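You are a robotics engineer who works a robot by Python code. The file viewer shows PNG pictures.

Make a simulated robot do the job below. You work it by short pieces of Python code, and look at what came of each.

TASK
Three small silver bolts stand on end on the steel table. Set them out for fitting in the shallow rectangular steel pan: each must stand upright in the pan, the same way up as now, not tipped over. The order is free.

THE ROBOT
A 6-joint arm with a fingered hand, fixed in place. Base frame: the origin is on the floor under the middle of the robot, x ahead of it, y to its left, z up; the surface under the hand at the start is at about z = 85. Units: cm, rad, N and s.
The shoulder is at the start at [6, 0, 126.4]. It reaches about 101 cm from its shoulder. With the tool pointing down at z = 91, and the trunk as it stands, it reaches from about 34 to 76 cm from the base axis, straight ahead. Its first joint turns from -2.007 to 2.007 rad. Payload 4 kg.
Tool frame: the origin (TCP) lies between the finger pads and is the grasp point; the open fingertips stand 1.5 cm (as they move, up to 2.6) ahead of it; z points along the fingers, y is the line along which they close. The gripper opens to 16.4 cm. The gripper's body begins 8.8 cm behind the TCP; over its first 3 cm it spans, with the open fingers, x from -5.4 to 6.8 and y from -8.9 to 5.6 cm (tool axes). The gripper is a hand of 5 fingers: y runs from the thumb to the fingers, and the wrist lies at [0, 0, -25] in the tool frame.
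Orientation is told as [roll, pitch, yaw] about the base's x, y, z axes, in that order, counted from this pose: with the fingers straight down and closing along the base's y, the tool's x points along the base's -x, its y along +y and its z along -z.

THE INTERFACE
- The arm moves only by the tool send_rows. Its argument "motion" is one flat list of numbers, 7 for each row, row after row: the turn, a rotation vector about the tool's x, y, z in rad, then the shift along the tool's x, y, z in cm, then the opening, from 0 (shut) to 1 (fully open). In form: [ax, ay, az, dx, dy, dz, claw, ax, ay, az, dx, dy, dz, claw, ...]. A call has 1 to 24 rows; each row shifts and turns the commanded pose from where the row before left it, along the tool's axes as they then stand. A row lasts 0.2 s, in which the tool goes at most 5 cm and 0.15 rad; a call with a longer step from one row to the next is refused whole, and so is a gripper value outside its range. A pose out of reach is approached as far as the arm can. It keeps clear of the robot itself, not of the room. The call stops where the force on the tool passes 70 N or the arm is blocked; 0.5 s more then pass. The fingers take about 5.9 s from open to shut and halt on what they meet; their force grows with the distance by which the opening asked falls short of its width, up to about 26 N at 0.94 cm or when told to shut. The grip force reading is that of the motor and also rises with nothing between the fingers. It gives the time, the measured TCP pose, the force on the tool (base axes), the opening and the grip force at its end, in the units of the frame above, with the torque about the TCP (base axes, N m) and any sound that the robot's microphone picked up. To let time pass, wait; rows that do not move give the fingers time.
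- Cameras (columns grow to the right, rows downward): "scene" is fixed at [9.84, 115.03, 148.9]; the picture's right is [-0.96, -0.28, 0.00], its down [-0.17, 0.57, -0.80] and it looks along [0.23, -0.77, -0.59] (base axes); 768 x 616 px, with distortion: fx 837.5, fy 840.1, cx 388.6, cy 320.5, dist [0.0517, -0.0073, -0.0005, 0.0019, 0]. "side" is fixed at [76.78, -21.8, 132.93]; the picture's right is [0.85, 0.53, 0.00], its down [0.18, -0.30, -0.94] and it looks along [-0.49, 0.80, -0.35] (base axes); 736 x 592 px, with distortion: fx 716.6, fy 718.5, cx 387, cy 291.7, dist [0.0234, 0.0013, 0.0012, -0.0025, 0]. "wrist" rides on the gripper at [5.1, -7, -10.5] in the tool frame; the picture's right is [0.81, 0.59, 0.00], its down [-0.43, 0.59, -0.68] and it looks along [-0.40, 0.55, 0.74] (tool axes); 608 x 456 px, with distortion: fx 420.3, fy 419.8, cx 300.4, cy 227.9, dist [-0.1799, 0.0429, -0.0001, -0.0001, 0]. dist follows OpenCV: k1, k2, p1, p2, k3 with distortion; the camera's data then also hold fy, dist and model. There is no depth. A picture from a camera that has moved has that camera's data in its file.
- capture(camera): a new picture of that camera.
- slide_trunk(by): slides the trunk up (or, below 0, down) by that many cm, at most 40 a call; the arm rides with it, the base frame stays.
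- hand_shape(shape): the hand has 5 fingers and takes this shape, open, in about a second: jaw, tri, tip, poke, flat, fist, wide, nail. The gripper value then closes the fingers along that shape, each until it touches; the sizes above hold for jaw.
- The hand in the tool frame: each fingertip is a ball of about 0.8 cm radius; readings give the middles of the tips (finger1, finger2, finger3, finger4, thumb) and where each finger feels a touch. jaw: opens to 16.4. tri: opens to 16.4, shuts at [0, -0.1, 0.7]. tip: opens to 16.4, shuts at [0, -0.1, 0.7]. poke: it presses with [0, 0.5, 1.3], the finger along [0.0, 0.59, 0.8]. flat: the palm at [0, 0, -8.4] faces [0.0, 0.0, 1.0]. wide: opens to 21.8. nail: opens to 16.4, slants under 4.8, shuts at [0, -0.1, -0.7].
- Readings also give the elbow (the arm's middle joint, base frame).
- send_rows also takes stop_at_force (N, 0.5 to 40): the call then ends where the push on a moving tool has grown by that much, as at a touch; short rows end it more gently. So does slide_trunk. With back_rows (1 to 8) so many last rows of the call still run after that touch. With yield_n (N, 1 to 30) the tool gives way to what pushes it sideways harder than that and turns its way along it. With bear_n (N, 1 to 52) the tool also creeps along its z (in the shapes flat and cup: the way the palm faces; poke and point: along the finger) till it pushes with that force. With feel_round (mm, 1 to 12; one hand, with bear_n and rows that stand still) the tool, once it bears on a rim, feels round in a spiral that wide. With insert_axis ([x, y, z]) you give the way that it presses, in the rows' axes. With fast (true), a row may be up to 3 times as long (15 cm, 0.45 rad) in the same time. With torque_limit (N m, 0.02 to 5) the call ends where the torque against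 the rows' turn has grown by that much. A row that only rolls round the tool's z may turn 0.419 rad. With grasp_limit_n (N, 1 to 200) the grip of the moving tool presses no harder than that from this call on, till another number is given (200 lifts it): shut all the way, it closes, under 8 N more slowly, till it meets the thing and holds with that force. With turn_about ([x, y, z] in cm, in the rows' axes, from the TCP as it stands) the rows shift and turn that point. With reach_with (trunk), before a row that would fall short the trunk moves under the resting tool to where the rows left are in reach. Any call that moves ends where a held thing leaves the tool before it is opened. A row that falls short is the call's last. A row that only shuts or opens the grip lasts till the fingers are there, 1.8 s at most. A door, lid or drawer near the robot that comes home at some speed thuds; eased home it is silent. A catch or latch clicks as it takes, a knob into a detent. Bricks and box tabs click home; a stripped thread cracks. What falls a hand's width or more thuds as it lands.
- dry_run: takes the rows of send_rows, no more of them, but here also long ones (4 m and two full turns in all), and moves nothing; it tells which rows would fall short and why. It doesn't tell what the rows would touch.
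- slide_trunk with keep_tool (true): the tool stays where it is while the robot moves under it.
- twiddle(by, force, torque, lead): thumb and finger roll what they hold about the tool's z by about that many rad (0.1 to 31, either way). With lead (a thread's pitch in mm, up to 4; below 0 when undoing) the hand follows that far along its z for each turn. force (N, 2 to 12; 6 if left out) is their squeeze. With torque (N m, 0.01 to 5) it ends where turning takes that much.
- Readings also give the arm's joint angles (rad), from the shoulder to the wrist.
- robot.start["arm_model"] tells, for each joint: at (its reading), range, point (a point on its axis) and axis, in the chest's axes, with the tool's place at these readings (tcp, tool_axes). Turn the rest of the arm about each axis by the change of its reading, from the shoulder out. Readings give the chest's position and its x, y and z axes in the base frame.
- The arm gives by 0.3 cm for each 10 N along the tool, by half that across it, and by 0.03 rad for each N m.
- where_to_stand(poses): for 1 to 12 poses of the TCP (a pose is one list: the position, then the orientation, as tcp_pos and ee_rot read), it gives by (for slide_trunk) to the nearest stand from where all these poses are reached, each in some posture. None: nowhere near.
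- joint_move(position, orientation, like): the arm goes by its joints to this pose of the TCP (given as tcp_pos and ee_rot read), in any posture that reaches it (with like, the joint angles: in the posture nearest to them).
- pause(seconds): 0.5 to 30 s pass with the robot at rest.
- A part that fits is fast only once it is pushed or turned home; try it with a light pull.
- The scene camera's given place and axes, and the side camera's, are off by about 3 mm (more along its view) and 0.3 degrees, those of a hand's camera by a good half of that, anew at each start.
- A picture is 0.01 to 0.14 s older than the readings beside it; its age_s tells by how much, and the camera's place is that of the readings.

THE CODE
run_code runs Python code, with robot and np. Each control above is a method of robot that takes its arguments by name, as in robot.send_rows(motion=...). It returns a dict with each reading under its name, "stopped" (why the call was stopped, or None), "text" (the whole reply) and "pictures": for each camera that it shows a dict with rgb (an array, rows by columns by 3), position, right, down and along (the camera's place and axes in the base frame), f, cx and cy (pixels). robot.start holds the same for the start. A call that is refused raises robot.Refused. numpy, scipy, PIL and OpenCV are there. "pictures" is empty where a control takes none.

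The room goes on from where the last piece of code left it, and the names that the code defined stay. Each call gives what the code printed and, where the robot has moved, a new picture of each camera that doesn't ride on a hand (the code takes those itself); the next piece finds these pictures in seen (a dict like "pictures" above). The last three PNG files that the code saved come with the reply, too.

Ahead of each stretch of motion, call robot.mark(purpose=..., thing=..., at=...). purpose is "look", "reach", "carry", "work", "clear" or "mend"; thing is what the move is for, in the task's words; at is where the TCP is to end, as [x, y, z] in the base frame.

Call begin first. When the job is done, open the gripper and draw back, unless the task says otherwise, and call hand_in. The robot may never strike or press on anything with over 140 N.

Request:
begin()

```text
The code runs in /workdir/runs/start0.
clock: 0.0
tcp_pos: [24.22, 45.94, 109.76]
ee_rot: [-0.001, 0.001, -0.001]
wrist_force: [-1.4, 0.2, 0.3]
moment: [0.0, 0.0, -0.02]
opening: 16.4
finger_force: 0.0
shape: jaw
fingertips: [[8.48, -2.75, 0.67], [5.27, 7.27, 0.68], [-5.32, 7.38, 0.58], [-8.51, -2.8, 0.67], [0.01, -9.04, 0.68]]
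joint angles: [-1.192, 0.351, 0.0, 1.923, 0.0, 0.866, -0.379]
elbow: [11.63, 14.75, 158.66]
trunk travel left (down, up): [-79.2, 19.8]
chest position: [0.05, 0.36, 126.39]
chest axes: [[1.0, 0.0, -0.0003], [0.0, 1.0, -0.0025], [0.0003, 0.0025, 1.0]]
at 0 s; pictures: scene, side
```

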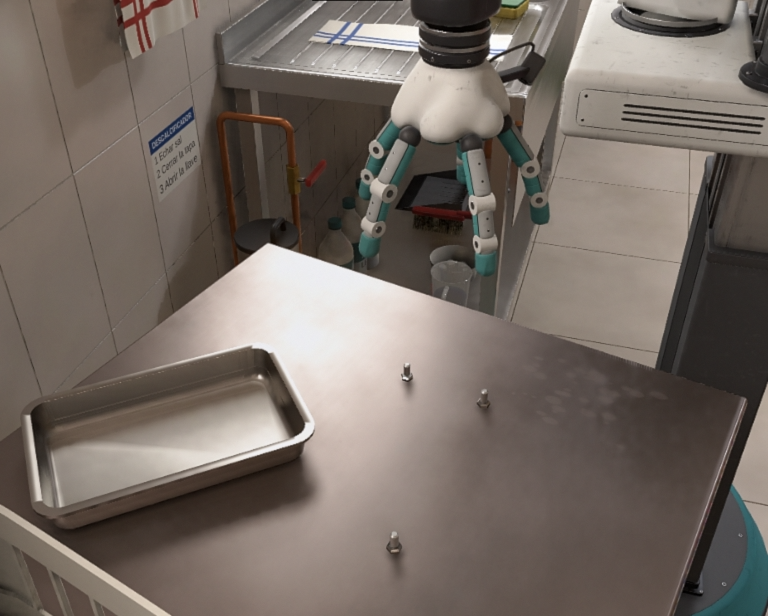

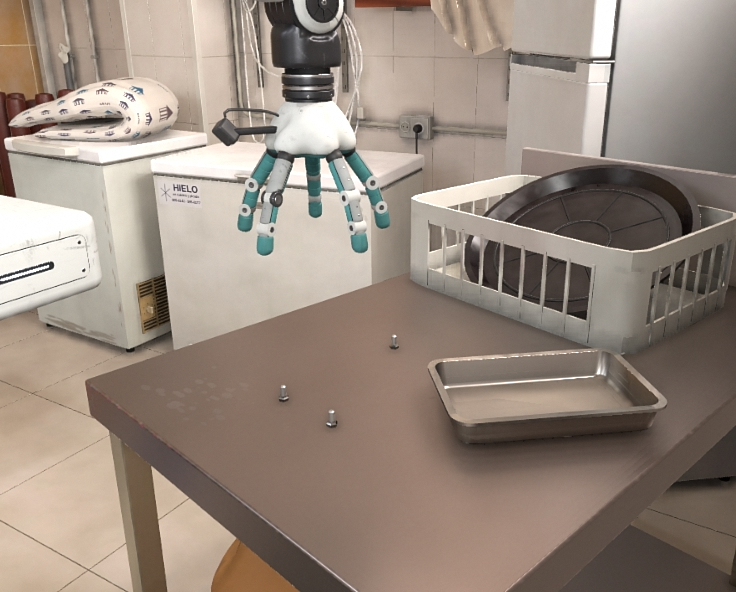

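```python
import cv2, numpy as np
from PIL import Image
print(robot.start.keys())
P=robot.start['pictures']
for k,v in P.items():
    print(k,{a:(b if a!='rgb' else b.shape) for a,b in v.items()})
print(robot.start['arm_model'])
def crop(p,c,r=25,s=10):
    im=p['rgb']; x,y=int(c[0]),int(c[1])
    im=cv2.copyMakeBorder(im,r,r,r,r,cv2.BORDER_CONSTANT)
    return cv2.resize(im[y:y+2*r,x:x+2*r],None,fx=s,fy=s,interpolation=cv2.INTER_CUBIC)
sc=[(406,372),(483,398),(394,542)]; sd=[(331,418),(283,393),(394,341)]
Image.fromarray(np.vstack([np.hstack([crop(P['scene'],c,20,10) for c in sc]),np.hstack([crop(P['side'],c,20,10) for c in sd])])).save('a.png')
w=robot.capture(camera='wrist'); print(w['text'])
Image.fromarray(w['pictures']['wrist']['rgb']).save('w.png')
```

```text
dict_keys(['stopped', 'text', 'clock', 'tcp_pos', 'ee_rot', 'wrist_force', 'moment', 'opening', 'finger_force', 'shape', 'fingertips', 'joint angles', 'elbow', 'trunk travel left (down, up)', 'chest position', 'chest axes', 'pictures', 'arm_model'])
scene {'position': array([  9.84, 115.03, 148.9 ]), 'right': array([-0.9592, -0.2827,  0.    ]), 'down': array([-0.1679,  0.5699, -0.8044]), 'along': array([ 0.2274, -0.7716, -0.5941]), 'f': 837.5, 'cx': 388.6, 'cy': 320.5, 'fy': 840.1, 'dist': array([ 0.0517, -0.0073, -0.0005,  0.0019,  0.    ]), 'model': 'radial', 'age_s': 0.045, 'rgb': (616, 768, 3)}
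wrist {'position': array([ 19.05,  39.21, 120.38]), 'right': array([-0.8086,  0.5883, -0.0009]), 'down': array([0.4328, 0.5958, 0.6765]), 'along': array([ 0.3985,  0.5467, -0.7364]), 'f': 420.3, 'cx': 300.4, 'cy': 227.9, 'fy': 419.8, 'dist': array([-1.799e-01,  4.290e-02, -1.000e-04, -1.000e-04,  0.000e+00]), 'model': 'radial', 'age_s': 0.023, 'rgb': (456, 608, 3)}
side {'position': array([ 76.78, -21.8 , 132.93]), 'right': array([0.8506, 0.5258, 0.    ]), 'down': array([ 0.1829, -0.296 , -0.9375]), 'along': array([-0.4929,  0.7975, -0.3479]), 'f': 716.6, 'cx': 387.0, 'cy': 291.7, 'fy': 718.5, 'dist': array([ 0.0234,  0.0013,  0.0012, -0.0025,  0.    ]), 'model': 'radial', 'age_s': 0.023, 'rgb': (592, 736, 3)}
{'at': [-1.19293, 0.35064, 0.0, 1.92388, 0.00052, 0.86568, -0.37821], 'range': [[-1.95477, 1.95477], [-0.31416, 2.70526], [0.0, 0.0], [0.03491, 2.56563], [-2.86234, 2.86234], [-1.41372, 1.41372], [-3.00197, 3.00197]], 'point': [[5.97, -0.29, -9.97], [5.96, -0.31, 0.03], [7.3, 3.04, 9.98], [11.78, 14.27, 31.86], [16.35, 25.8, 26.49], [24.08, 45.32, 8.75], [24.09, 45.34, 1.75]], 'axis': [[0.0003, 0.0025, -1.0], [-0.9294, 0.369, 0.0006], [0.0, 0.0, 0.0], [-0.9294, 0.369, 0.0006], [0.2815, 0.7102, -0.6453], [-0.9293, 0.3693, 0.0011], [0.0003, 0.0039, -1.0]], 'slides': [False, False, False, False, False, False, False], 'tcp': [24.09, 45.41, -16.25], 'tool_axes': [[-1.0, 0.0, -0.0003], [0.0, 1.0, 0.0039], [0.0003, 0.0039, -1.0]]}
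taken
at 0 s; pictures: a.png, w.png
```

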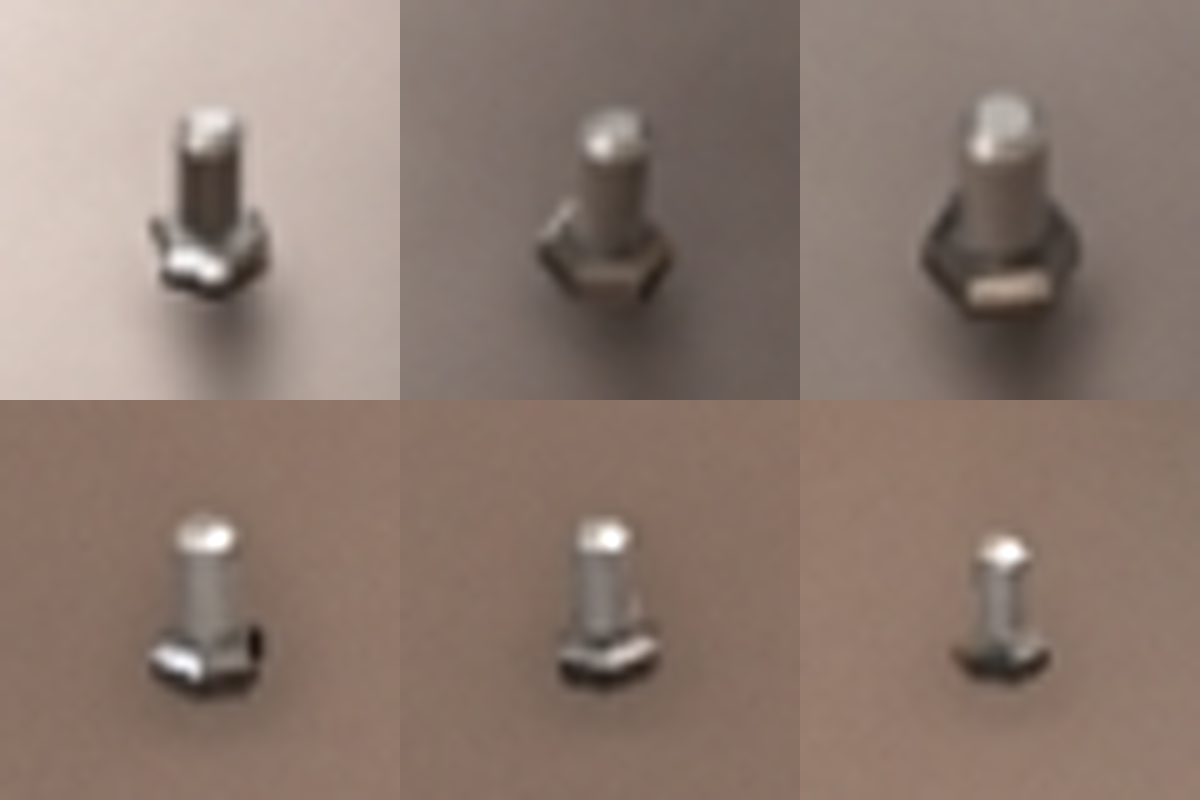

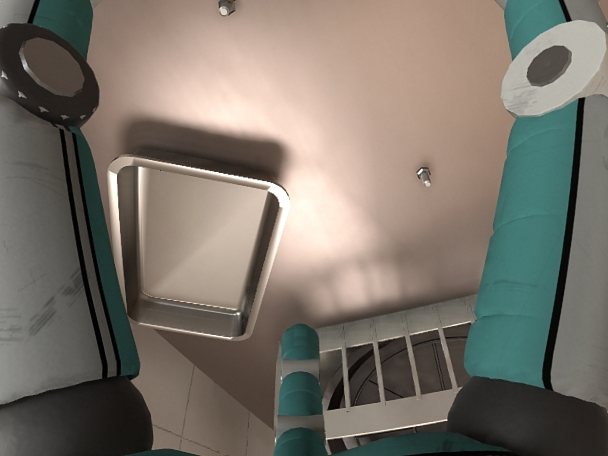

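```python
def K(p): return np.array([[p['f'],0,p['cx']],[0,p['fy'],p['cy']],[0,0,1.]])
def Rm(p):
    M=np.array([p['right'],p['down'],p['along']],float); U,_,V=np.linalg.svd(M); return U@V
def ray(p,uv):
    n=cv2.undistortPointsIter(np.array([[uv]],float),K(p),np.array(p['dist'],float),None,None,(3,100,1e-9))[0,0]
    d=Rm(p).T@np.array([n[0],n[1],1.]); return np.array(p['position'],float),d/np.linalg.norm(d)
def proj(p,X):
    X=np.atleast_2d(np.array(X,float)); c=(X-p['position'])@Rm(p).T
    return cv2.projectPoints(c,np.zeros(3),np.zeros(3),K(p),np.array(p['dist'],float))[0][:,0]
def tri(obs):
    A=np.zeros((3,3));b=np.zeros(3)
    for p,uv in obs:
        o,d=ray(p,uv);M=np.eye(3)-np.outer(d,d);A+=M;b+=M@o
    X=np.linalg.solve(A,b)
    return X,[np.round(proj(p,X)[0]-uv,1) for p,uv in obs]
def onz(p,uv,z):
    o,d=ray(p,uv); return o+d*(z-o[2])/d[2]
np.set_printoptions(precision=2,suppress=True)
def unc(c,u,v,r=20,s=10): return np.array([c[0]-r+(u+.5)/s-.5,c[1]-r+(v+.5)/s-.5])
tops_sc=[unc(sc[0],211,126),unc(sc[1],213,129),unc(sc[2],202,119)]
tops_sd=[unc(sd[0],207,132),unc(sd[1],203,132),unc(sd[2],203,148)]
bot_sc=[unc(sc[0],210,258),unc(sc[1],207,263),unc(sc[2],201,268)]
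bot_sd=[unc(sd[0],207,268),unc(sd[1],207,262),unc(sd[2],202,262)]
for i in range(3):
    print(i,tri([(P['scene'],tops_sc[i]),(P['side'],tops_sd[i])]),tri([(P['scene'],bot_sc[i]),(P['side'],bot_sd[i])]))
    print(onz(P['scene'],bot_sc[i],85),onz(P['side'],bot_sd[i],85))
W0=w['pictures']['wrist']
Image.fromarray(np.hstack([crop(W0,(226,10),20,12),crop(W0,(424,176),20,12)])).save('a.png')
Image.fromarray(cv2.resize(P['scene']['rgb'][330:550,0:340],None,fx=4,fy=4,interpolation=cv2.INTER_CUBIC)).save('b.png')
Image.fromarray(cv2.resize(P['side']['rgb'][330:460,410:690],None,fx=5,fy=5,interpolation=cv2.INTER_CUBIC)).save('c.png')
```

```text
0 (array([28.93, 42.44, 87.28]), [array([ 1. , -0.3]), array([0.9, 0.3])]) (array([28.9 , 42.45, 85.3 ]), [array([ 1.2, -0.4]), array([1.1, 0.3])])
[29.1  42.21 85.  ] [28.43 42.84 85.  ]
1 (array([19.48, 44.42, 87.29]), [array([ 1.1, -0.5]), array([0.9, 0.4])]) (array([19.42, 44.42, 85.31]), [array([ 1.1, -0.5]), array([0.9, 0.3])])
[19.57 44.19 85.  ] [18.89 44.85 85.  ]
2 (array([23.59, 66.45, 87.39]), [array([ 0.9, -0.2]), array([0.5, 0.1])]) (array([23.56, 66.52, 85.4 ]), [array([ 1. , -0.3]), array([0.6, 0.1])])
[23.73 66.27 85.  ] [23.01 67.24 85.  ]
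at 0 s; pictures: a.png, b.png, c.png
```

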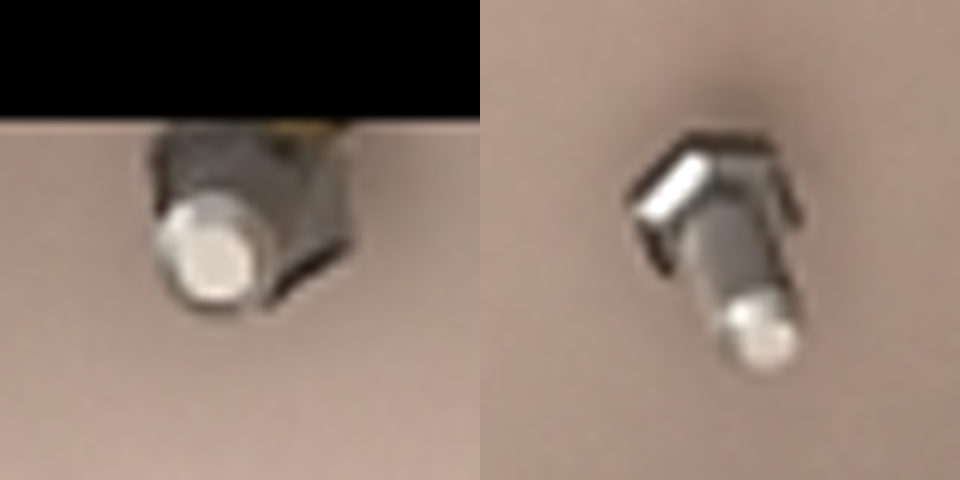

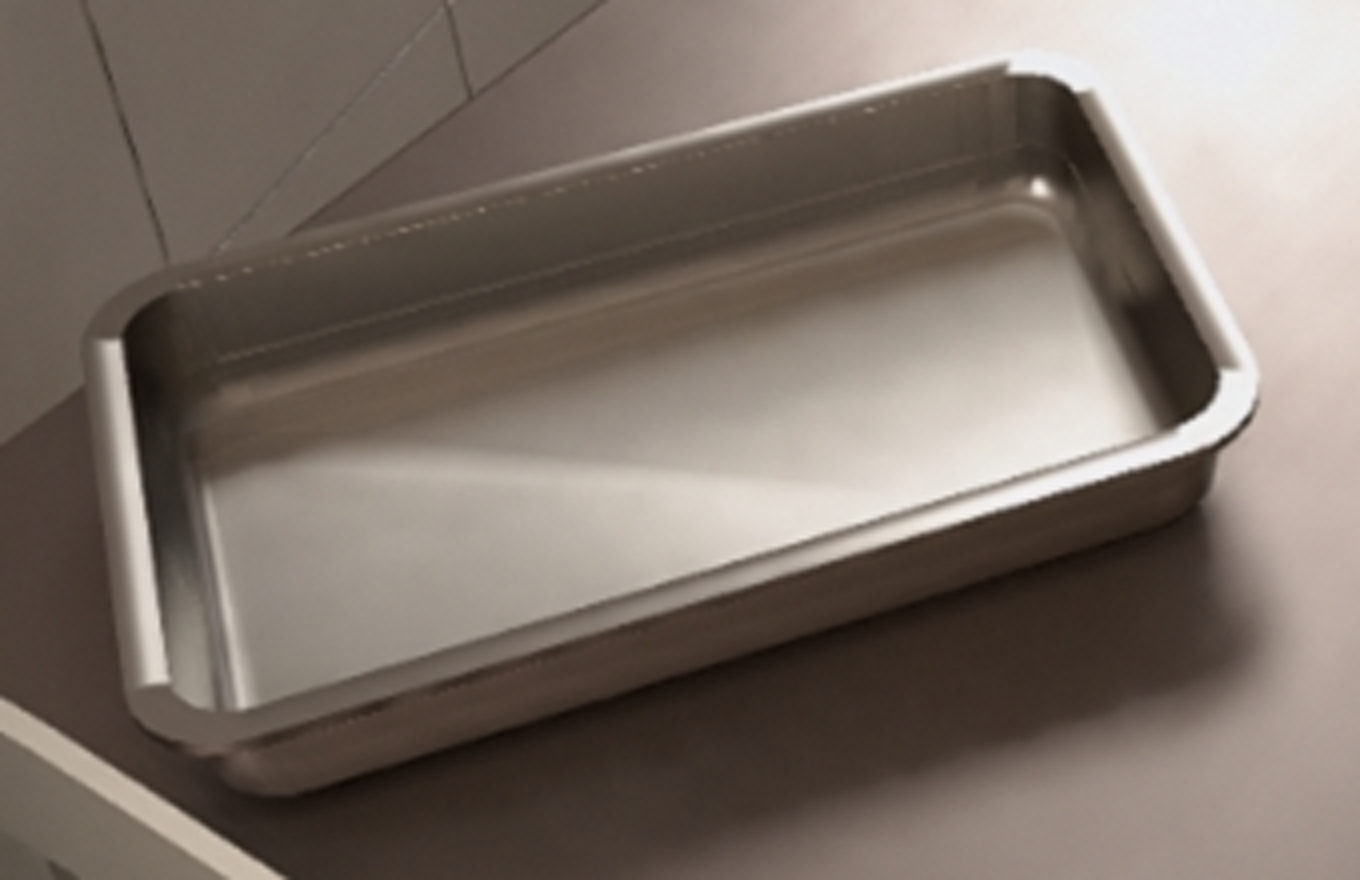

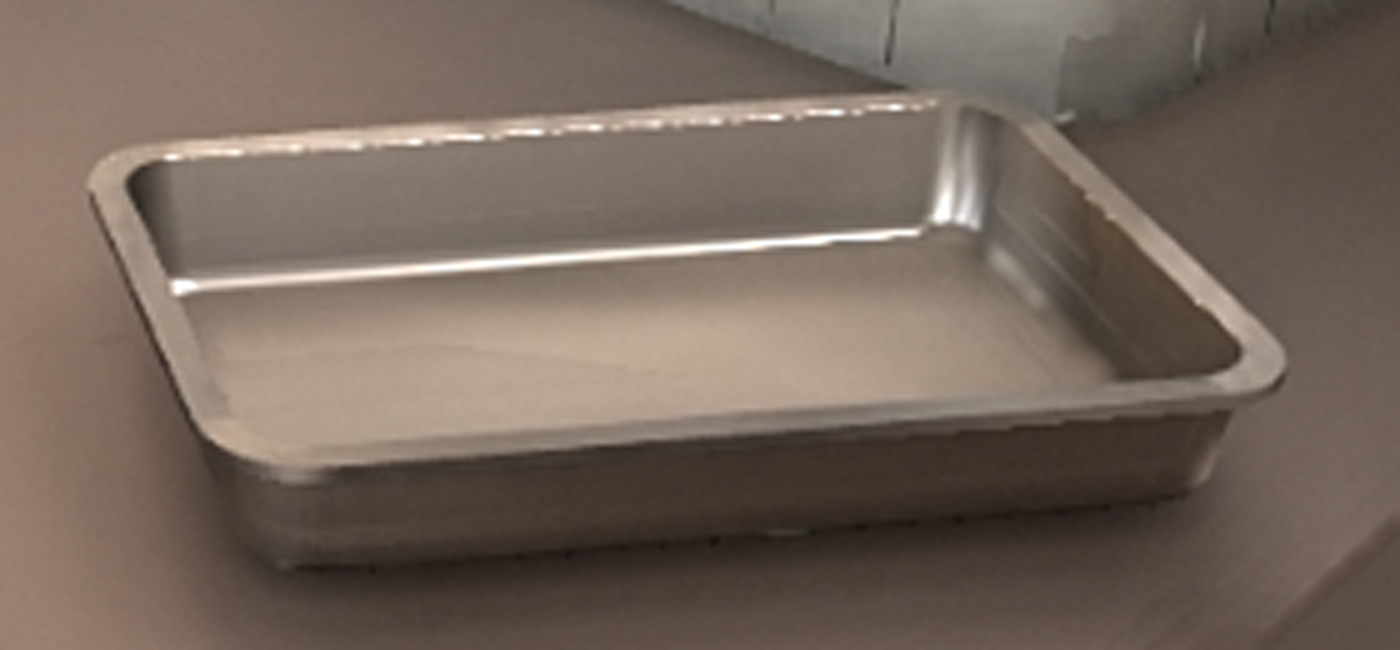

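```python
tw={0:unc((226,10),215,258,20,12),2:unc((424,176),283,338,20,12)}
for i in (0,2):
    print(i,tri([(P['scene'],tops_sc[i]),(P['side'],tops_sd[i]),(W0,tw[i])]), onz(W0,tw[i],87.2))
# pan outer rim points
rs=[(300,228),(500,178),(700,127),(900,77),(1130,155),(1180,250),(1230,340),(1100,483),(900,541),(700,603),(400,698),(118,640),(100,500),(88,400)]
rs=[np.array([(u+.5)/4-.5,330+(v+.5)/4-.5]) for u,v in rs]
rd=[(300,130),(500,117),(700,104),(880,92),(1090,175),(1170,250),(1240,315),(1150,404),(900,426),(650,447),(420,469),(175,395),(140,310),(105,230)]
rd=[np.array([410+(u+.5)/5-.5,330+(v+.5)/5-.5]) for u,v in rd]
from scipy.optimize import least_squares
def res(x):
    cx,cy,th,a,b,z=x;out=[]
    for p,pts in ((P['scene'],rs),(P['side'],rd)):
        for uv in pts:
            q=onz(p,uv,z)[:2]-[cx,cy]; l=np.array([[np.cos(th),np.sin(th)],[-np.sin(th),np.cos(th)]])@q
            out.append(max(abs(l[0])-a,abs(l[1])-b))
    return out
r=least_squares(res,[50,60,0.6,15,10,89]);print(r.x,np.array(r.fun));pan=r.x
# table corners
print(tri([(P['scene'],(745,399)),(P['side'],(86,381))]))
for uv in [(268,243),(745,399),(680,600),(0,440)]: print(onz(P['scene'],uv,85.1))
for uv in [(411,280),(625,355),(736,305)]: print(onz(P['side'],uv,85.1))
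```

```text
0 (array([28.81, 42.46, 87.22]), [array([2. , 0.3]), array([0.2, 0.3]), array([-1.7,  2.2])]) [28.6  42.41 87.2 ]
2 (array([23.49, 66.43, 87.33]), [array([2. , 0.4]), array([-0.1,  0.4]), array([-1.3,  1.7])]) [23.3  66.42 87.2 ]
[49.82 60.25  0.7  13.67  8.98 89.22] [ 0.05 -0.01 -0.04 -0.11 -0.35 -0.37 -0.32 -0.05 -0.17 -0.15 -0.07  0.11
  0.1   0.08  0.13  0.11  0.1   0.11 -0.13 -0.1  -0.06 -0.12 -0.01  0.04
  0.2   0.42  0.33  0.29]
(array([-8.67, 34.47, 84.76]), [array([ 1.1, -0.9]), array([0.9, 0.6])])
[56.58 18.91 85.1 ]
[-8.45 35.08 85.1 ]
[-1.83 64.41 85.1 ]
[68.   64.42 85.1 ]
[ 9.58 96.09 85.1 ]
[55.16 83.36 85.1 ]
[ 66.8 115.5  85.1]
at 0 s; pictures: none, as the robot has not moved
```

```python
from scipy.spatial.transform import Rotation as Ro
D=np.diag([-1.,1,-1])
def Rt(e): return Ro.from_euler('xyz',e).as_matrix()@D
def panxy(a,b):
    th=pan[2]; return pan[:2]+a*np.array([np.cos(th),np.sin(th)])+b*np.array([-np.sin(th),np.cos(th)])
st=robot.start
for ab in [(0,0),(-1.5,0),(-2.5,0),(-4,0),(-6.5,2.5),(-6.5,-2.5)]:
    q=np.r_[panxy(*ab),87.3]
    d=Rt(st['ee_rot']).T@(q-np.array(st['tcp_pos']))
    print(ab,q,np.hypot(q[0]-6,q[1]),robot.dry_run(motion=[0,0,0,*d,0.2])['text'])
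for q in [(28.8,42.45,87.1),(19.4,44.4,87.1),(23.5,66.4,87.1)]:
    d=Rt(st['ee_rot']).T@(np.array(q)-np.array(st['tcp_pos']))
    print(q,robot.dry_run(motion=[0,0,0,*d,0.2])['text'])
```

```text
(0, 0) [49.82 60.25 87.3 ] 74.50109521625508 every row is in reach
fingertips at the last pose, as now bent (base frame): [[41.2, 57.4, 86.8], [44.4, 67.5, 86.8], [55.0, 67.5, 86.8], [58.2, 57.4, 86.8], [49.7, 51.2, 86.8]]
(-1.5, 0) [48.67 59.28 87.3 ] 73.04408376184065 every row is in reach
fingertips at the last pose, as now bent (base frame): [[40.1, 56.4, 86.8], [43.3, 66.5, 86.8], [53.9, 66.5, 86.8], [57.1, 56.4, 86.8], [48.6, 50.2, 86.8]]
(-2.5, 0) [47.91 58.63 87.3 ] 72.07372264145224 every row is in reach
fingertips at the last pose, as now bent (base frame): [[39.3, 55.8, 86.8], [42.5, 65.9, 86.8], [53.1, 65.9, 86.8], [56.3, 55.8, 86.8], [47.8, 49.6, 86.8]]
(-4, 0) [46.77 57.66 87.3 ] 70.61973151734772 every row is in reach
fingertips at the last pose, as now bent (base frame): [[38.2, 54.8, 86.8], [41.4, 64.9, 86.8], [52.0, 64.9, 86.8], [55.2, 54.8, 86.8], [46.7, 48.6, 86.8]]
(-6.5, 2.5) [43.25 57.95 87.3 ] 68.88595962064193 every row is in reach
fingertips at the last pose, as now bent (base frame): [[34.7, 55.1, 86.8], [37.9, 65.2, 86.8], [48.5, 65.2, 86.8], [51.7, 55.1, 86.8], [43.2, 48.9, 86.8]]
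(-6.5, -2.5) [46.48 54.14 87.3 ] 67.60128800739521 every row is in reach
fingertips at the last pose, as now bent (base frame): [[37.9, 51.3, 86.8], [41.1, 61.4, 86.8], [51.7, 61.4, 86.8], [54.9, 51.3, 86.8], [46.4, 45.1, 86.8]]
(28.8, 42.45, 87.1) every row is in reach
fingertips at the last pose, as now bent (base frame): [[20.2, 39.6, 86.6], [23.4, 49.7, 86.6], [34.0, 49.7, 86.6], [37.2, 39.6, 86.6], [28.7, 33.4, 86.6]]
(19.4, 44.4, 87.1) every row is in reach
fingertips at the last pose, as now bent (base frame): [[10.8, 41.5, 86.6], [14.0, 51.6, 86.6], [24.6, 51.6, 86.6], [27.8, 41.5, 86.6], [19.3, 35.3, 86.6]]
(23.5, 66.4, 87.1) every row is in reach
fingertips at the last pose, as now bent (base frame): [[14.9, 63.5, 86.6], [18.1, 73.6, 86.6], [28.7, 73.6, 86.6], [31.9, 63.5, 86.6], [23.4, 57.3, 86.6]]
at 0 s; pictures: scene, side
```

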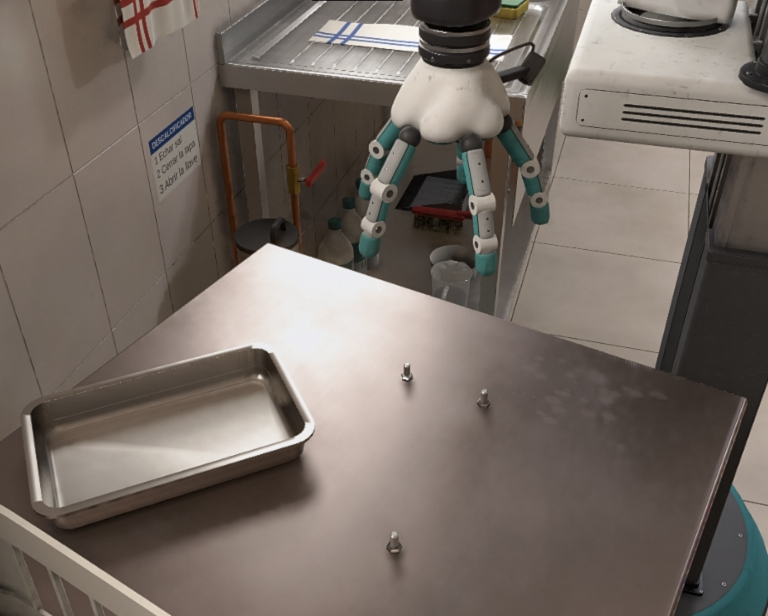

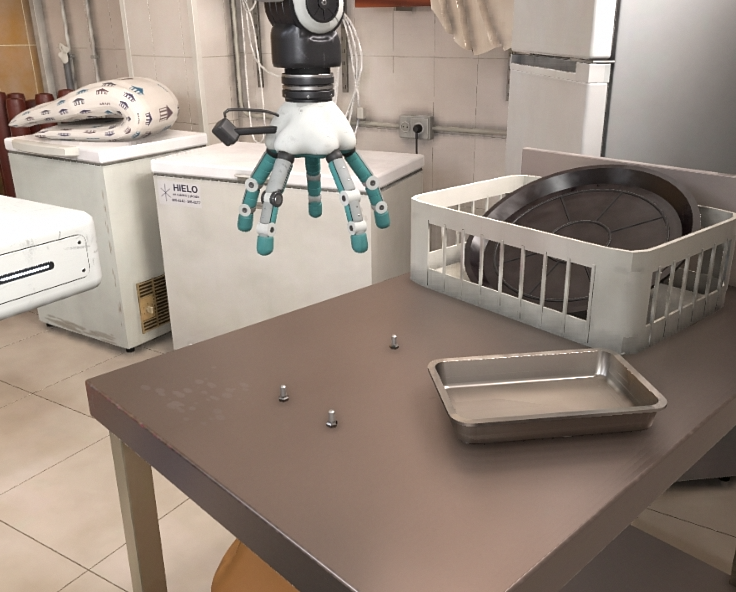

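```python
last=robot.start
LOG=[dict(r=robot.start,pics={'scene':P['scene'],'side':P['side'],'wrist':W0})]
cmd=np.array(robot.start['tcp_pos'],float)
def smooth(n):
    t=np.arange(1,n+1)/n; return t*t*(3-2*t)
def send(pts,claws,**kw):
    global last,cmd
    R=Rt(last['ee_rot']) if False else D
    m=[];p=cmd.copy()
    claws=np.broadcast_to(claws,(len(pts),))
    for q,c in zip(pts,claws):
        m+=[0,0,0,*map(float,R.T@(np.array(q)-p)),float(c)];p=np.array(q,float)
    last=robot.send_rows(motion=m,**kw)
    cmd=p if not last['stopped'] else np.array(last['tcp_pos'],float)
    print(last['text']);return last
def line(q,n): return [cmd+(np.array(q)-cmd)*s for s in smooth(n)]
def snap():
    pics={c:robot.capture(camera=c)['pictures'][c] for c in ('scene','side','wrist')}
    LOG.append(dict(r=last,pics=pics));return pics
def tips(r): return np.array(r['tcp_pos'])+np.array(r['fingertips'])@Rt(r['ee_rot']).T
robot.mark(purpose='reach',thing='first silver bolt',at=[28.7,42.45,87.3])
send(line([28.7,42.45,92.5],23),np.linspace(1,0.22,24)[1:])
pc=snap()
Image.fromarray(cv2.resize(pc['wrist']['rgb'],None,fx=2,fy=2,interpolation=cv2.INTER_CUBIC)).save('w.png')
```

```text
clock: 5.8
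tcp_pos: [28.48, 42.38, 92.76]
ee_rot: [-0.001, 0.001, -0.001]
wrist_force: [-0.8, 0.6, -0.2]
moment: [0.0, -0.01, -0.01]
opening: 3.52
finger_force: 0.0
shape: jaw
fingertips: [[2.41, -0.87, 0.61], [1.45, 2.02, 0.49], [-1.48, 2.04, 0.57], [-2.42, -0.81, 0.6], [0.08, -2.63, 0.72]]
joint angles: [-1.08, 0.672, 0.0, 1.972, 0.0, 0.497, -0.492]
elbow: [17.54, 21.93, 151.56]
joints allow a turn about the tool's z of: [3.491, -2.443]
trunk travel left (down, up): [-79.2, 19.8]
chest position: [0.08, 0.38, 126.39]
chest axes: [[1.0, 0.0, -0.0005], [0.0, 1.0, -0.0026], [0.0005, 0.0026, 1.0]]
at 6 s; pictures: scene, side, w.png
```

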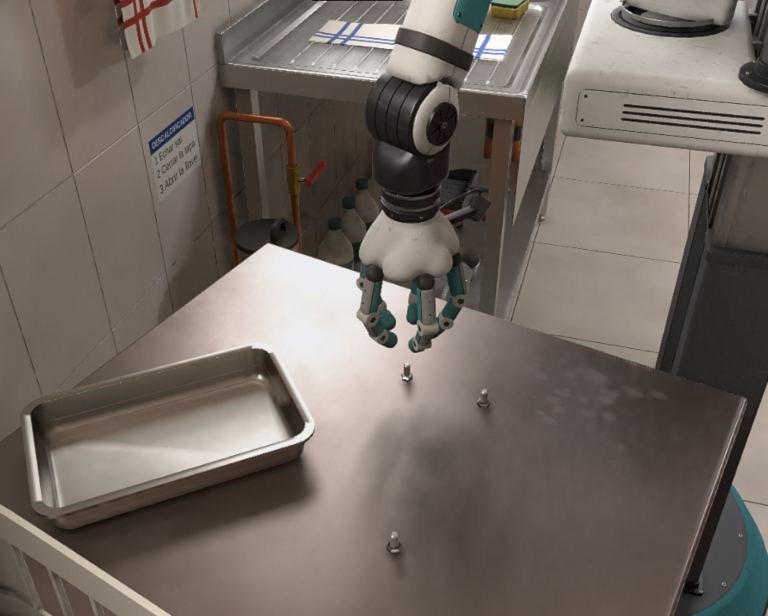

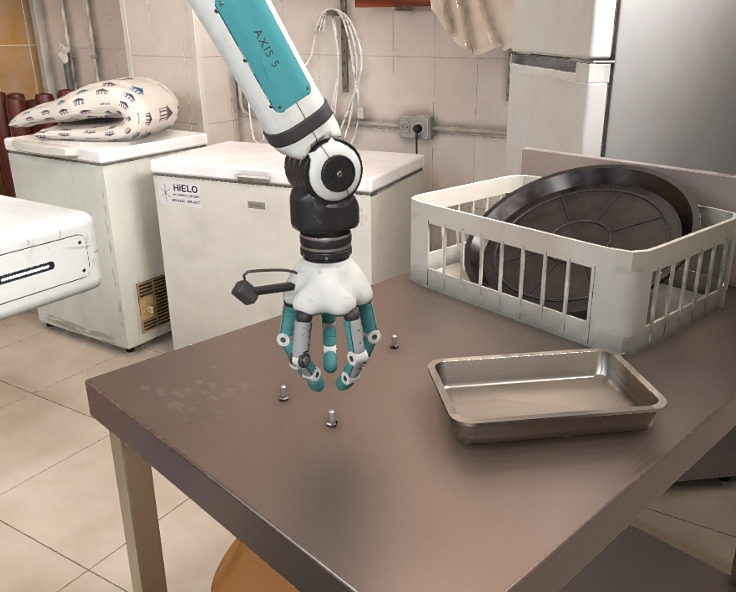

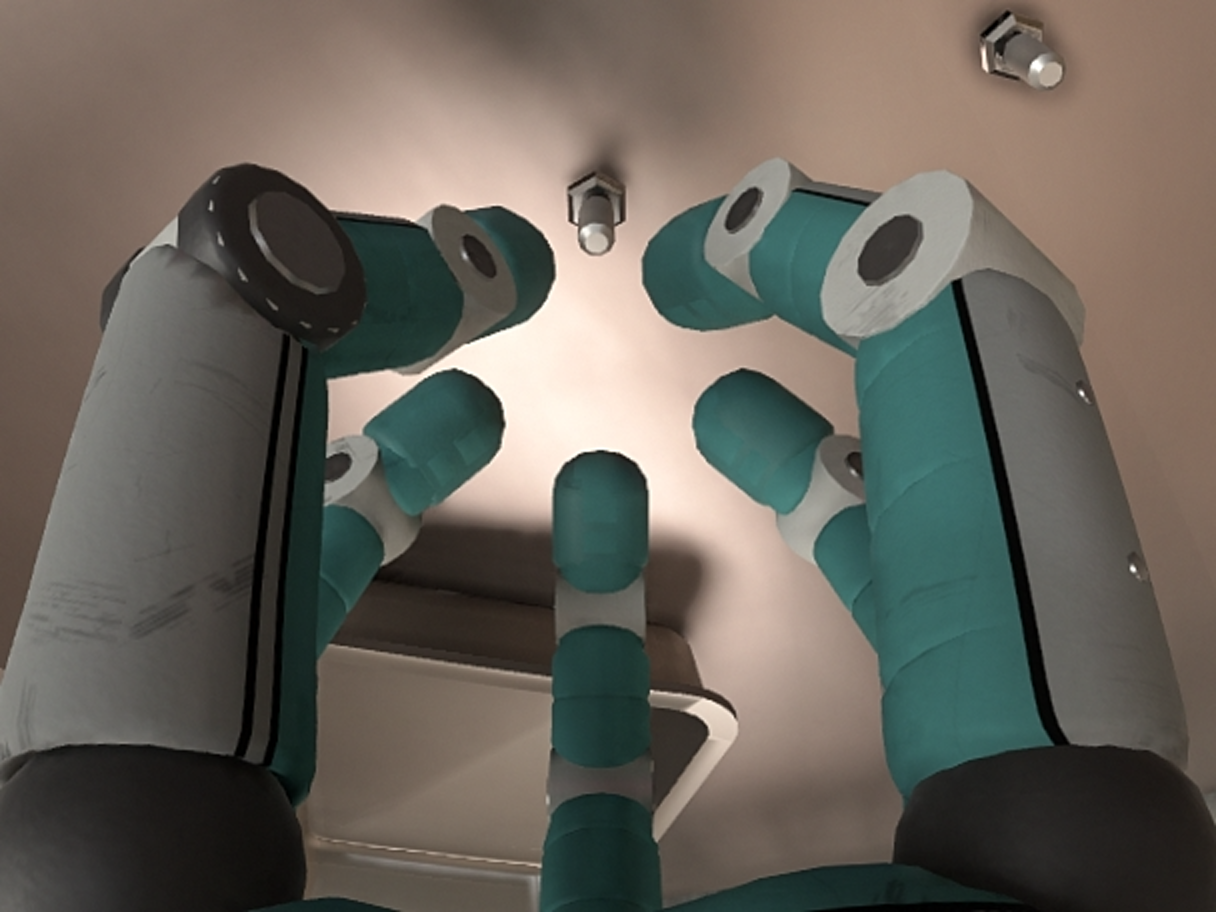

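```python
def overlay(p,r,extra=[],s=2,box=None):
    im=cv2.resize(p['rgb'],None,fx=s,fy=s,interpolation=cv2.INTER_CUBIC).copy()
    for X in tips(r):
        d=X-p['position'];L=np.linalg.norm(d);d/=L
        a=np.cross(d,[0,0,1.]);a/=np.linalg.norm(a);b=np.cross(d,a)
        t=np.linspace(0,2*np.pi,40)
        pts=proj(p,X+0.8*(np.outer(np.cos(t),a)+np.outer(np.sin(t),b)))
        cv2.polylines(im,[np.round((pts+.5)*s-.5).astype(np.int32)],True,(255,0,0),1)
    for X in extra:
        u=(proj(p,X)[0]+.5)*s-.5; cv2.drawMarker(im,tuple(int(round(v)) for v in u),(0,0,255),cv2.MARKER_CROSS,9,1)
    if box: im=im[box[1]*s:box[3]*s,box[0]*s:box[2]*s]
    return im
W1=pc['wrist'];print(W1['position'],Rt(last['ee_rot']).T@(W1['position']-last['tcp_pos']),Rt(robot.start['ee_rot']).T@(W0['position']-robot.start['tcp_pos']))
Image.fromarray(overlay(W1,last,s=5,box=(170,70,430,300))).save('a.png')
Image.fromarray(np.hstack([overlay(pc['scene'],last,s=7,box=(355,290,460,390)),overlay(pc['side'],last,s=7,box=(280,335,385,435))])).save('b.png')
Image.fromarray(np.hstack([crop(W1,(298,108),30,10),crop(W1,(510,30),30,10)])).save('c.png')
```

```text
[ 23.48  35.47 103.25] [  5.    -6.93 -10.48] [  5.17  -6.75 -10.61]
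at 6 s; pictures: a.png, b.png, c.png
```

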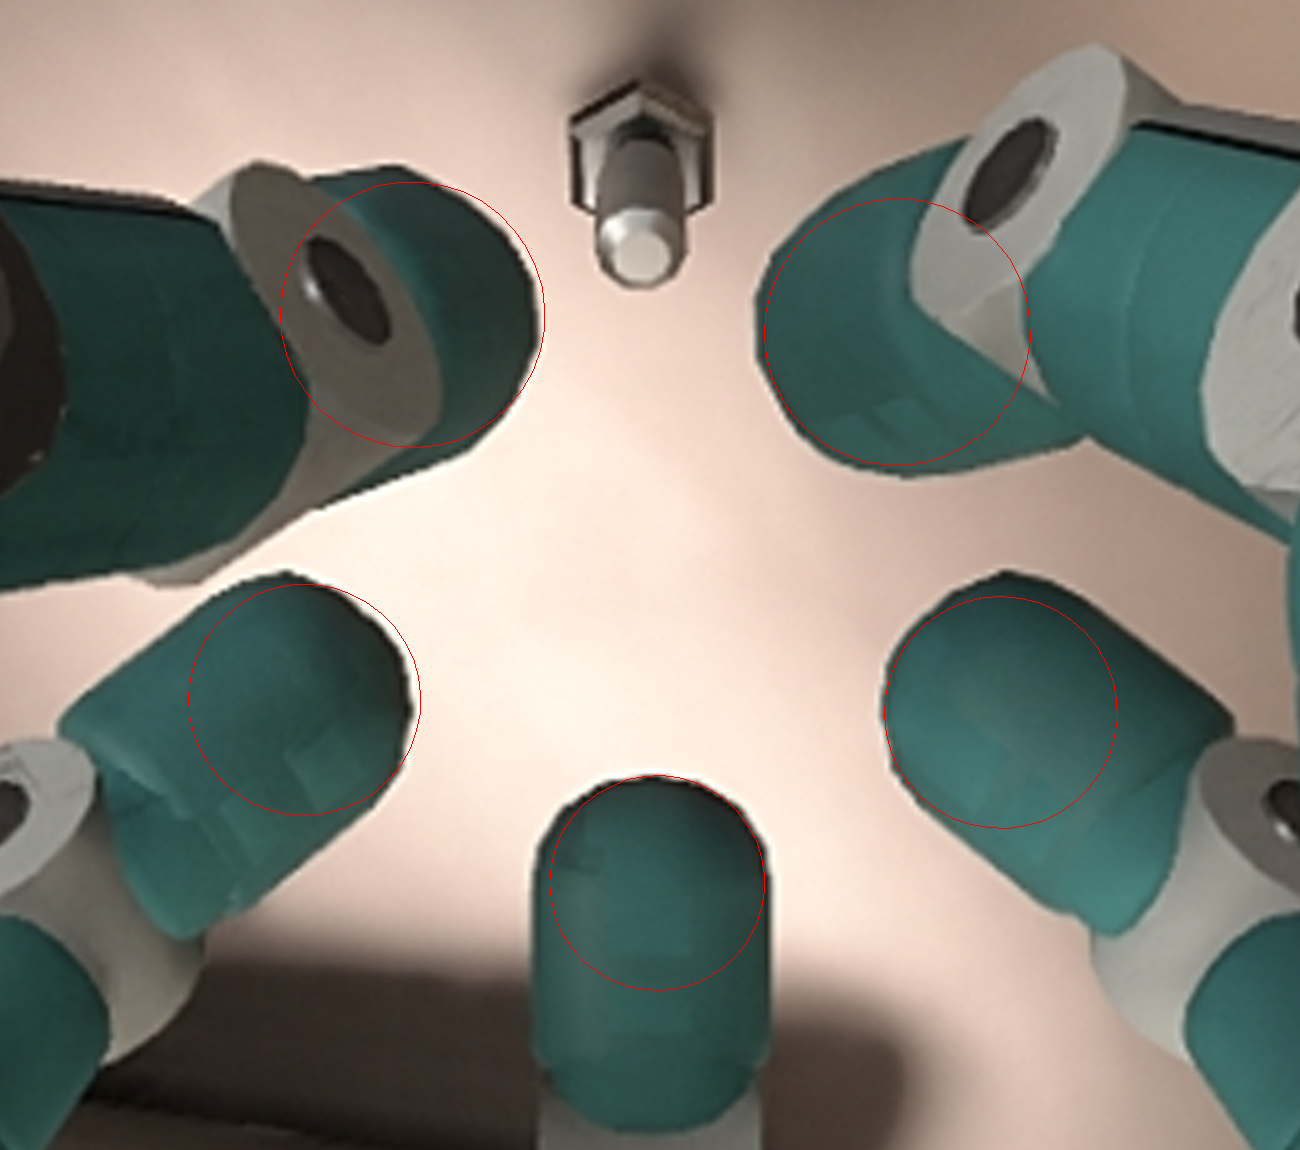

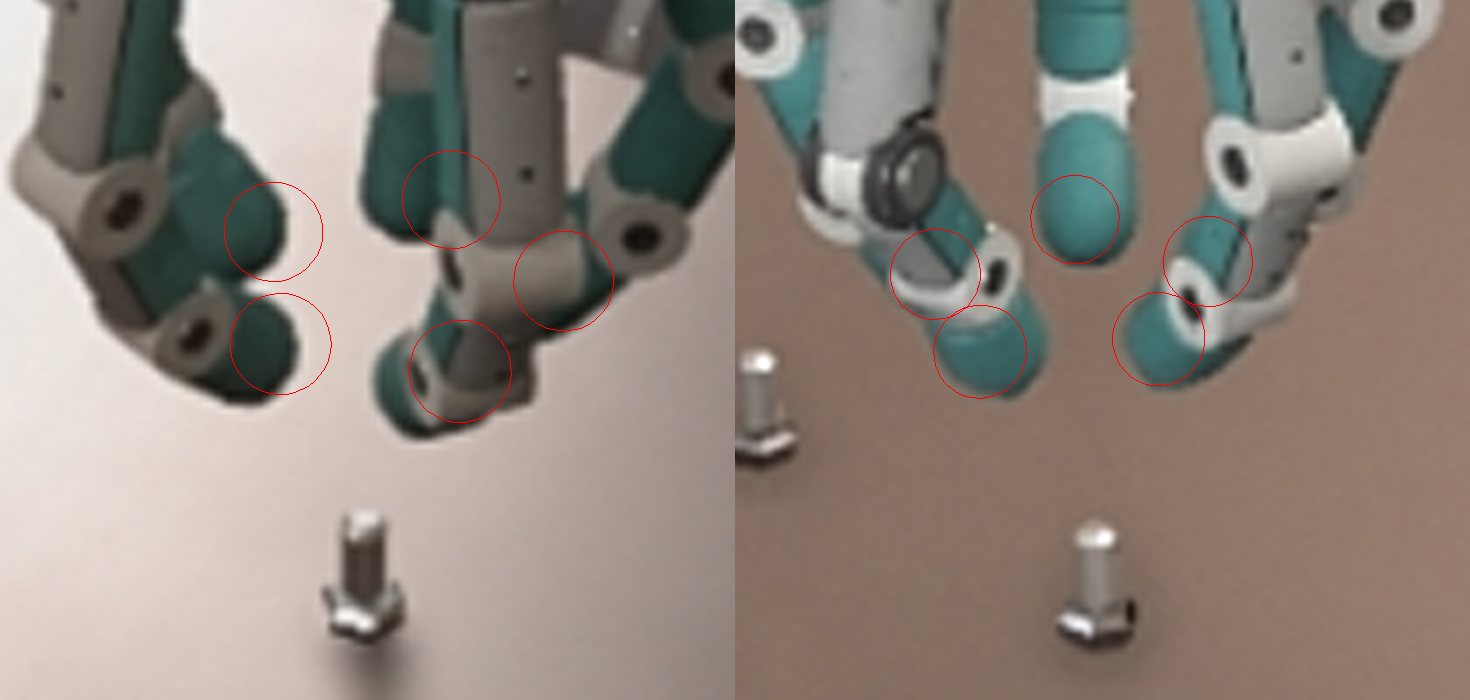

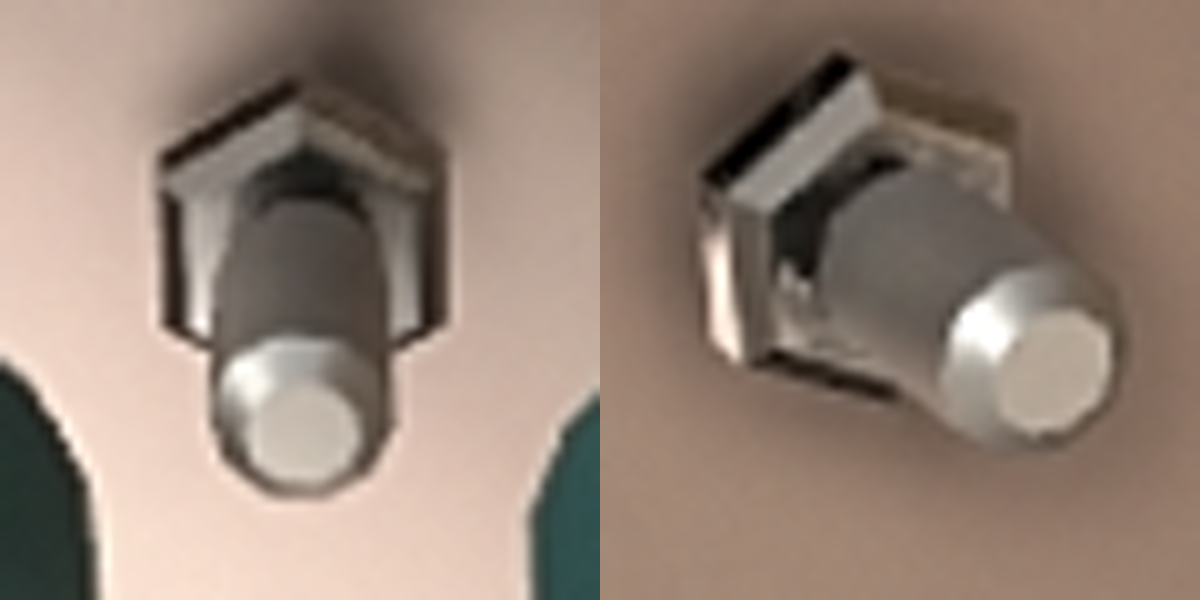

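```python
osc=np.array([-5.0,0.0]);osd=np.array([1.7,0.0]);ow=np.array([-1.2,-0.8])
for i in range(3):
    print(i,tri([(P['scene'],tops_sc[i]-osc),(P['side'],tops_sd[i]-osd)]),tri([(P['scene'],bot_sc[i]-osc),(P['side'],bot_sd[i]-osd)]))
t0=unc((298,108),303,432,30,10);t1=unc((510,30),455,370,30,10)
print(tri([(W1,t0-ow),(P['scene'],tops_sc[0]-osc),(P['side'],tops_sd[0]-osd)]))
print(tri([(W1,t1-ow),(P['scene'],tops_sc[1]-osc),(P['side'],tops_sd[1]-osd)]))
print(tri([(W1,t0-ow),(W0,tw[0])]))
for z in (87.0,87.2,87.4): print(z,onz(W1,t0-ow,z),onz(W1,t1-ow,z),onz(W0,tw[0],z))
# sizes
for a,b,z in [((160,250),(448,250),85.4),((212,400),(393,400),87.1)]:
    print(np.linalg.norm(onz(W1,unc((298,108),*a,30,10),z)-onz(W1,unc((298,108),*b,30,10),z)))
for z in (85.1,85.3,85.5): print(z,[onz(W1,unc((298,108),*a,30,10)-ow,z) for a in [(300,78),(160,160),(448,160),(162,325),(447,325)]])
print(tips(last).mean(0))
```

```text
0 (array([28.52, 42.37, 87.24]), [array([-0.4,  0.1]), array([-0.4, -0.1])]) (array([28.48, 42.36, 85.27]), [array([-0.2,  0.1]), array([-0.2, -0.1])])
1 (array([19.06, 44.36, 87.26]), [array([-0.1,  0. ]), array([-0.1, -0. ])]) (array([19.  , 44.35, 85.28]), [array([-0.1,  0.1]), array([-0.1, -0. ])])
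2 (array([23.24, 66.35, 87.37]), [array([-0.1,  0. ]), array([-0.1, -0. ])]) (array([23.2 , 66.42, 85.37]), [array([ 0.1, -0. ]), array([0., 0.])])
(array([28.54, 42.35, 87.24]), [array([ 0.4, -0.1]), array([-0.5,  0. ]), array([-0.3, -0. ])])
(array([19.05, 44.35, 87.26]), [array([-0.3,  0.5]), array([0., 0.]), array([-0.1,  0. ])])
(array([28.63, 42.43, 87.06]), [array([-0.3,  0.2]), array([ 0.2, -0.1])])
87.0 [28.63 42.45 87.  ] [18.97 44.48 87.  ] [28.66 42.43 87.  ]
87.2 [28.57 42.37 87.2 ] [19.02 44.37 87.2 ] [28.6  42.41 87.2 ]
87.4 [28.5  42.28 87.4 ] [19.08 44.26 87.4 ] [28.55 42.39 87.4 ]
1.3193308910274453
0.7678611609953427
85.1 [array([28.17, 41.79, 85.1 ]), array([28.93, 41.74, 85.1 ]), array([27.86, 42.52, 85.1 ]), array([29.44, 42.42, 85.1 ]), array([28.35, 43.21, 85.1 ])]
85.3 [array([28.12, 41.73, 85.3 ]), array([28.87, 41.67, 85.3 ]), array([27.81, 42.44, 85.3 ]), array([29.37, 42.34, 85.3 ]), array([28.29, 43.12, 85.3 ])]
85.5 [array([28.07, 41.66, 85.5 ]), array([28.81, 41.6 , 85.5 ]), array([27.76, 42.37, 85.5 ]), array([29.3 , 42.27, 85.5 ]), array([28.24, 43.04, 85.5 ])]
[28.47 42.33 92.16]
at 6 s; pictures: none, as the robot has not moved
```

```python
robot.mark(purpose='reach',thing='first silver bolt',at=[28.55,42.37,87.2])
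send(line(cmd+[0.02,-0.03,-5.55],7),np.linspace(0.22,0.135,8)[1:])
pc=snap();W=pc['wrist']
print(W['position'],tips(last).mean(0))
Image.fromarray(overlay(W,last,s=5,box=(190,80,410,270))).save('a.png')
Image.fromarray(np.hstack([crop(pc['scene'],(406,365),40,8),crop(pc['side'],(331,410),40,8)])).save('b.png')
```

```text
clock: 7.8
tcp_pos: [28.49, 42.25, 87.11]
ee_rot: [-0.001, 0.003, -0.001]
wrist_force: [0.1, -0.6, -0.5]
moment: [0.01, -0.03, -0.01]
opening: 2.59
finger_force: 11.9
shape: jaw
fingertips: [[1.47, -0.45, 0.43], [0.92, 1.2, 0.42], [-0.88, 1.17, 0.44], [-1.53, -0.52, 0.4], [0.03, -1.67, 0.57]]
joint angles: [-1.079, 0.81, 0.0, 1.929, 0.002, 0.403, -0.492]
elbow: [19.32, 25.09, 148.03]
joints allow a turn about the tool's z of: [3.491, -2.443]
trunk travel left (down, up): [-79.2, 19.8]
chest position: [0.09, 0.39, 126.38]
chest axes: [[1.0, 0.0, -0.0006], [0.0, 1.0, -0.0027], [0.0006, 0.0027, 1.0]]
[23.39 35.46 97.54] [28.49 42.2  86.66]
at 8 s; pictures: scene, side, a.png, b.png
```

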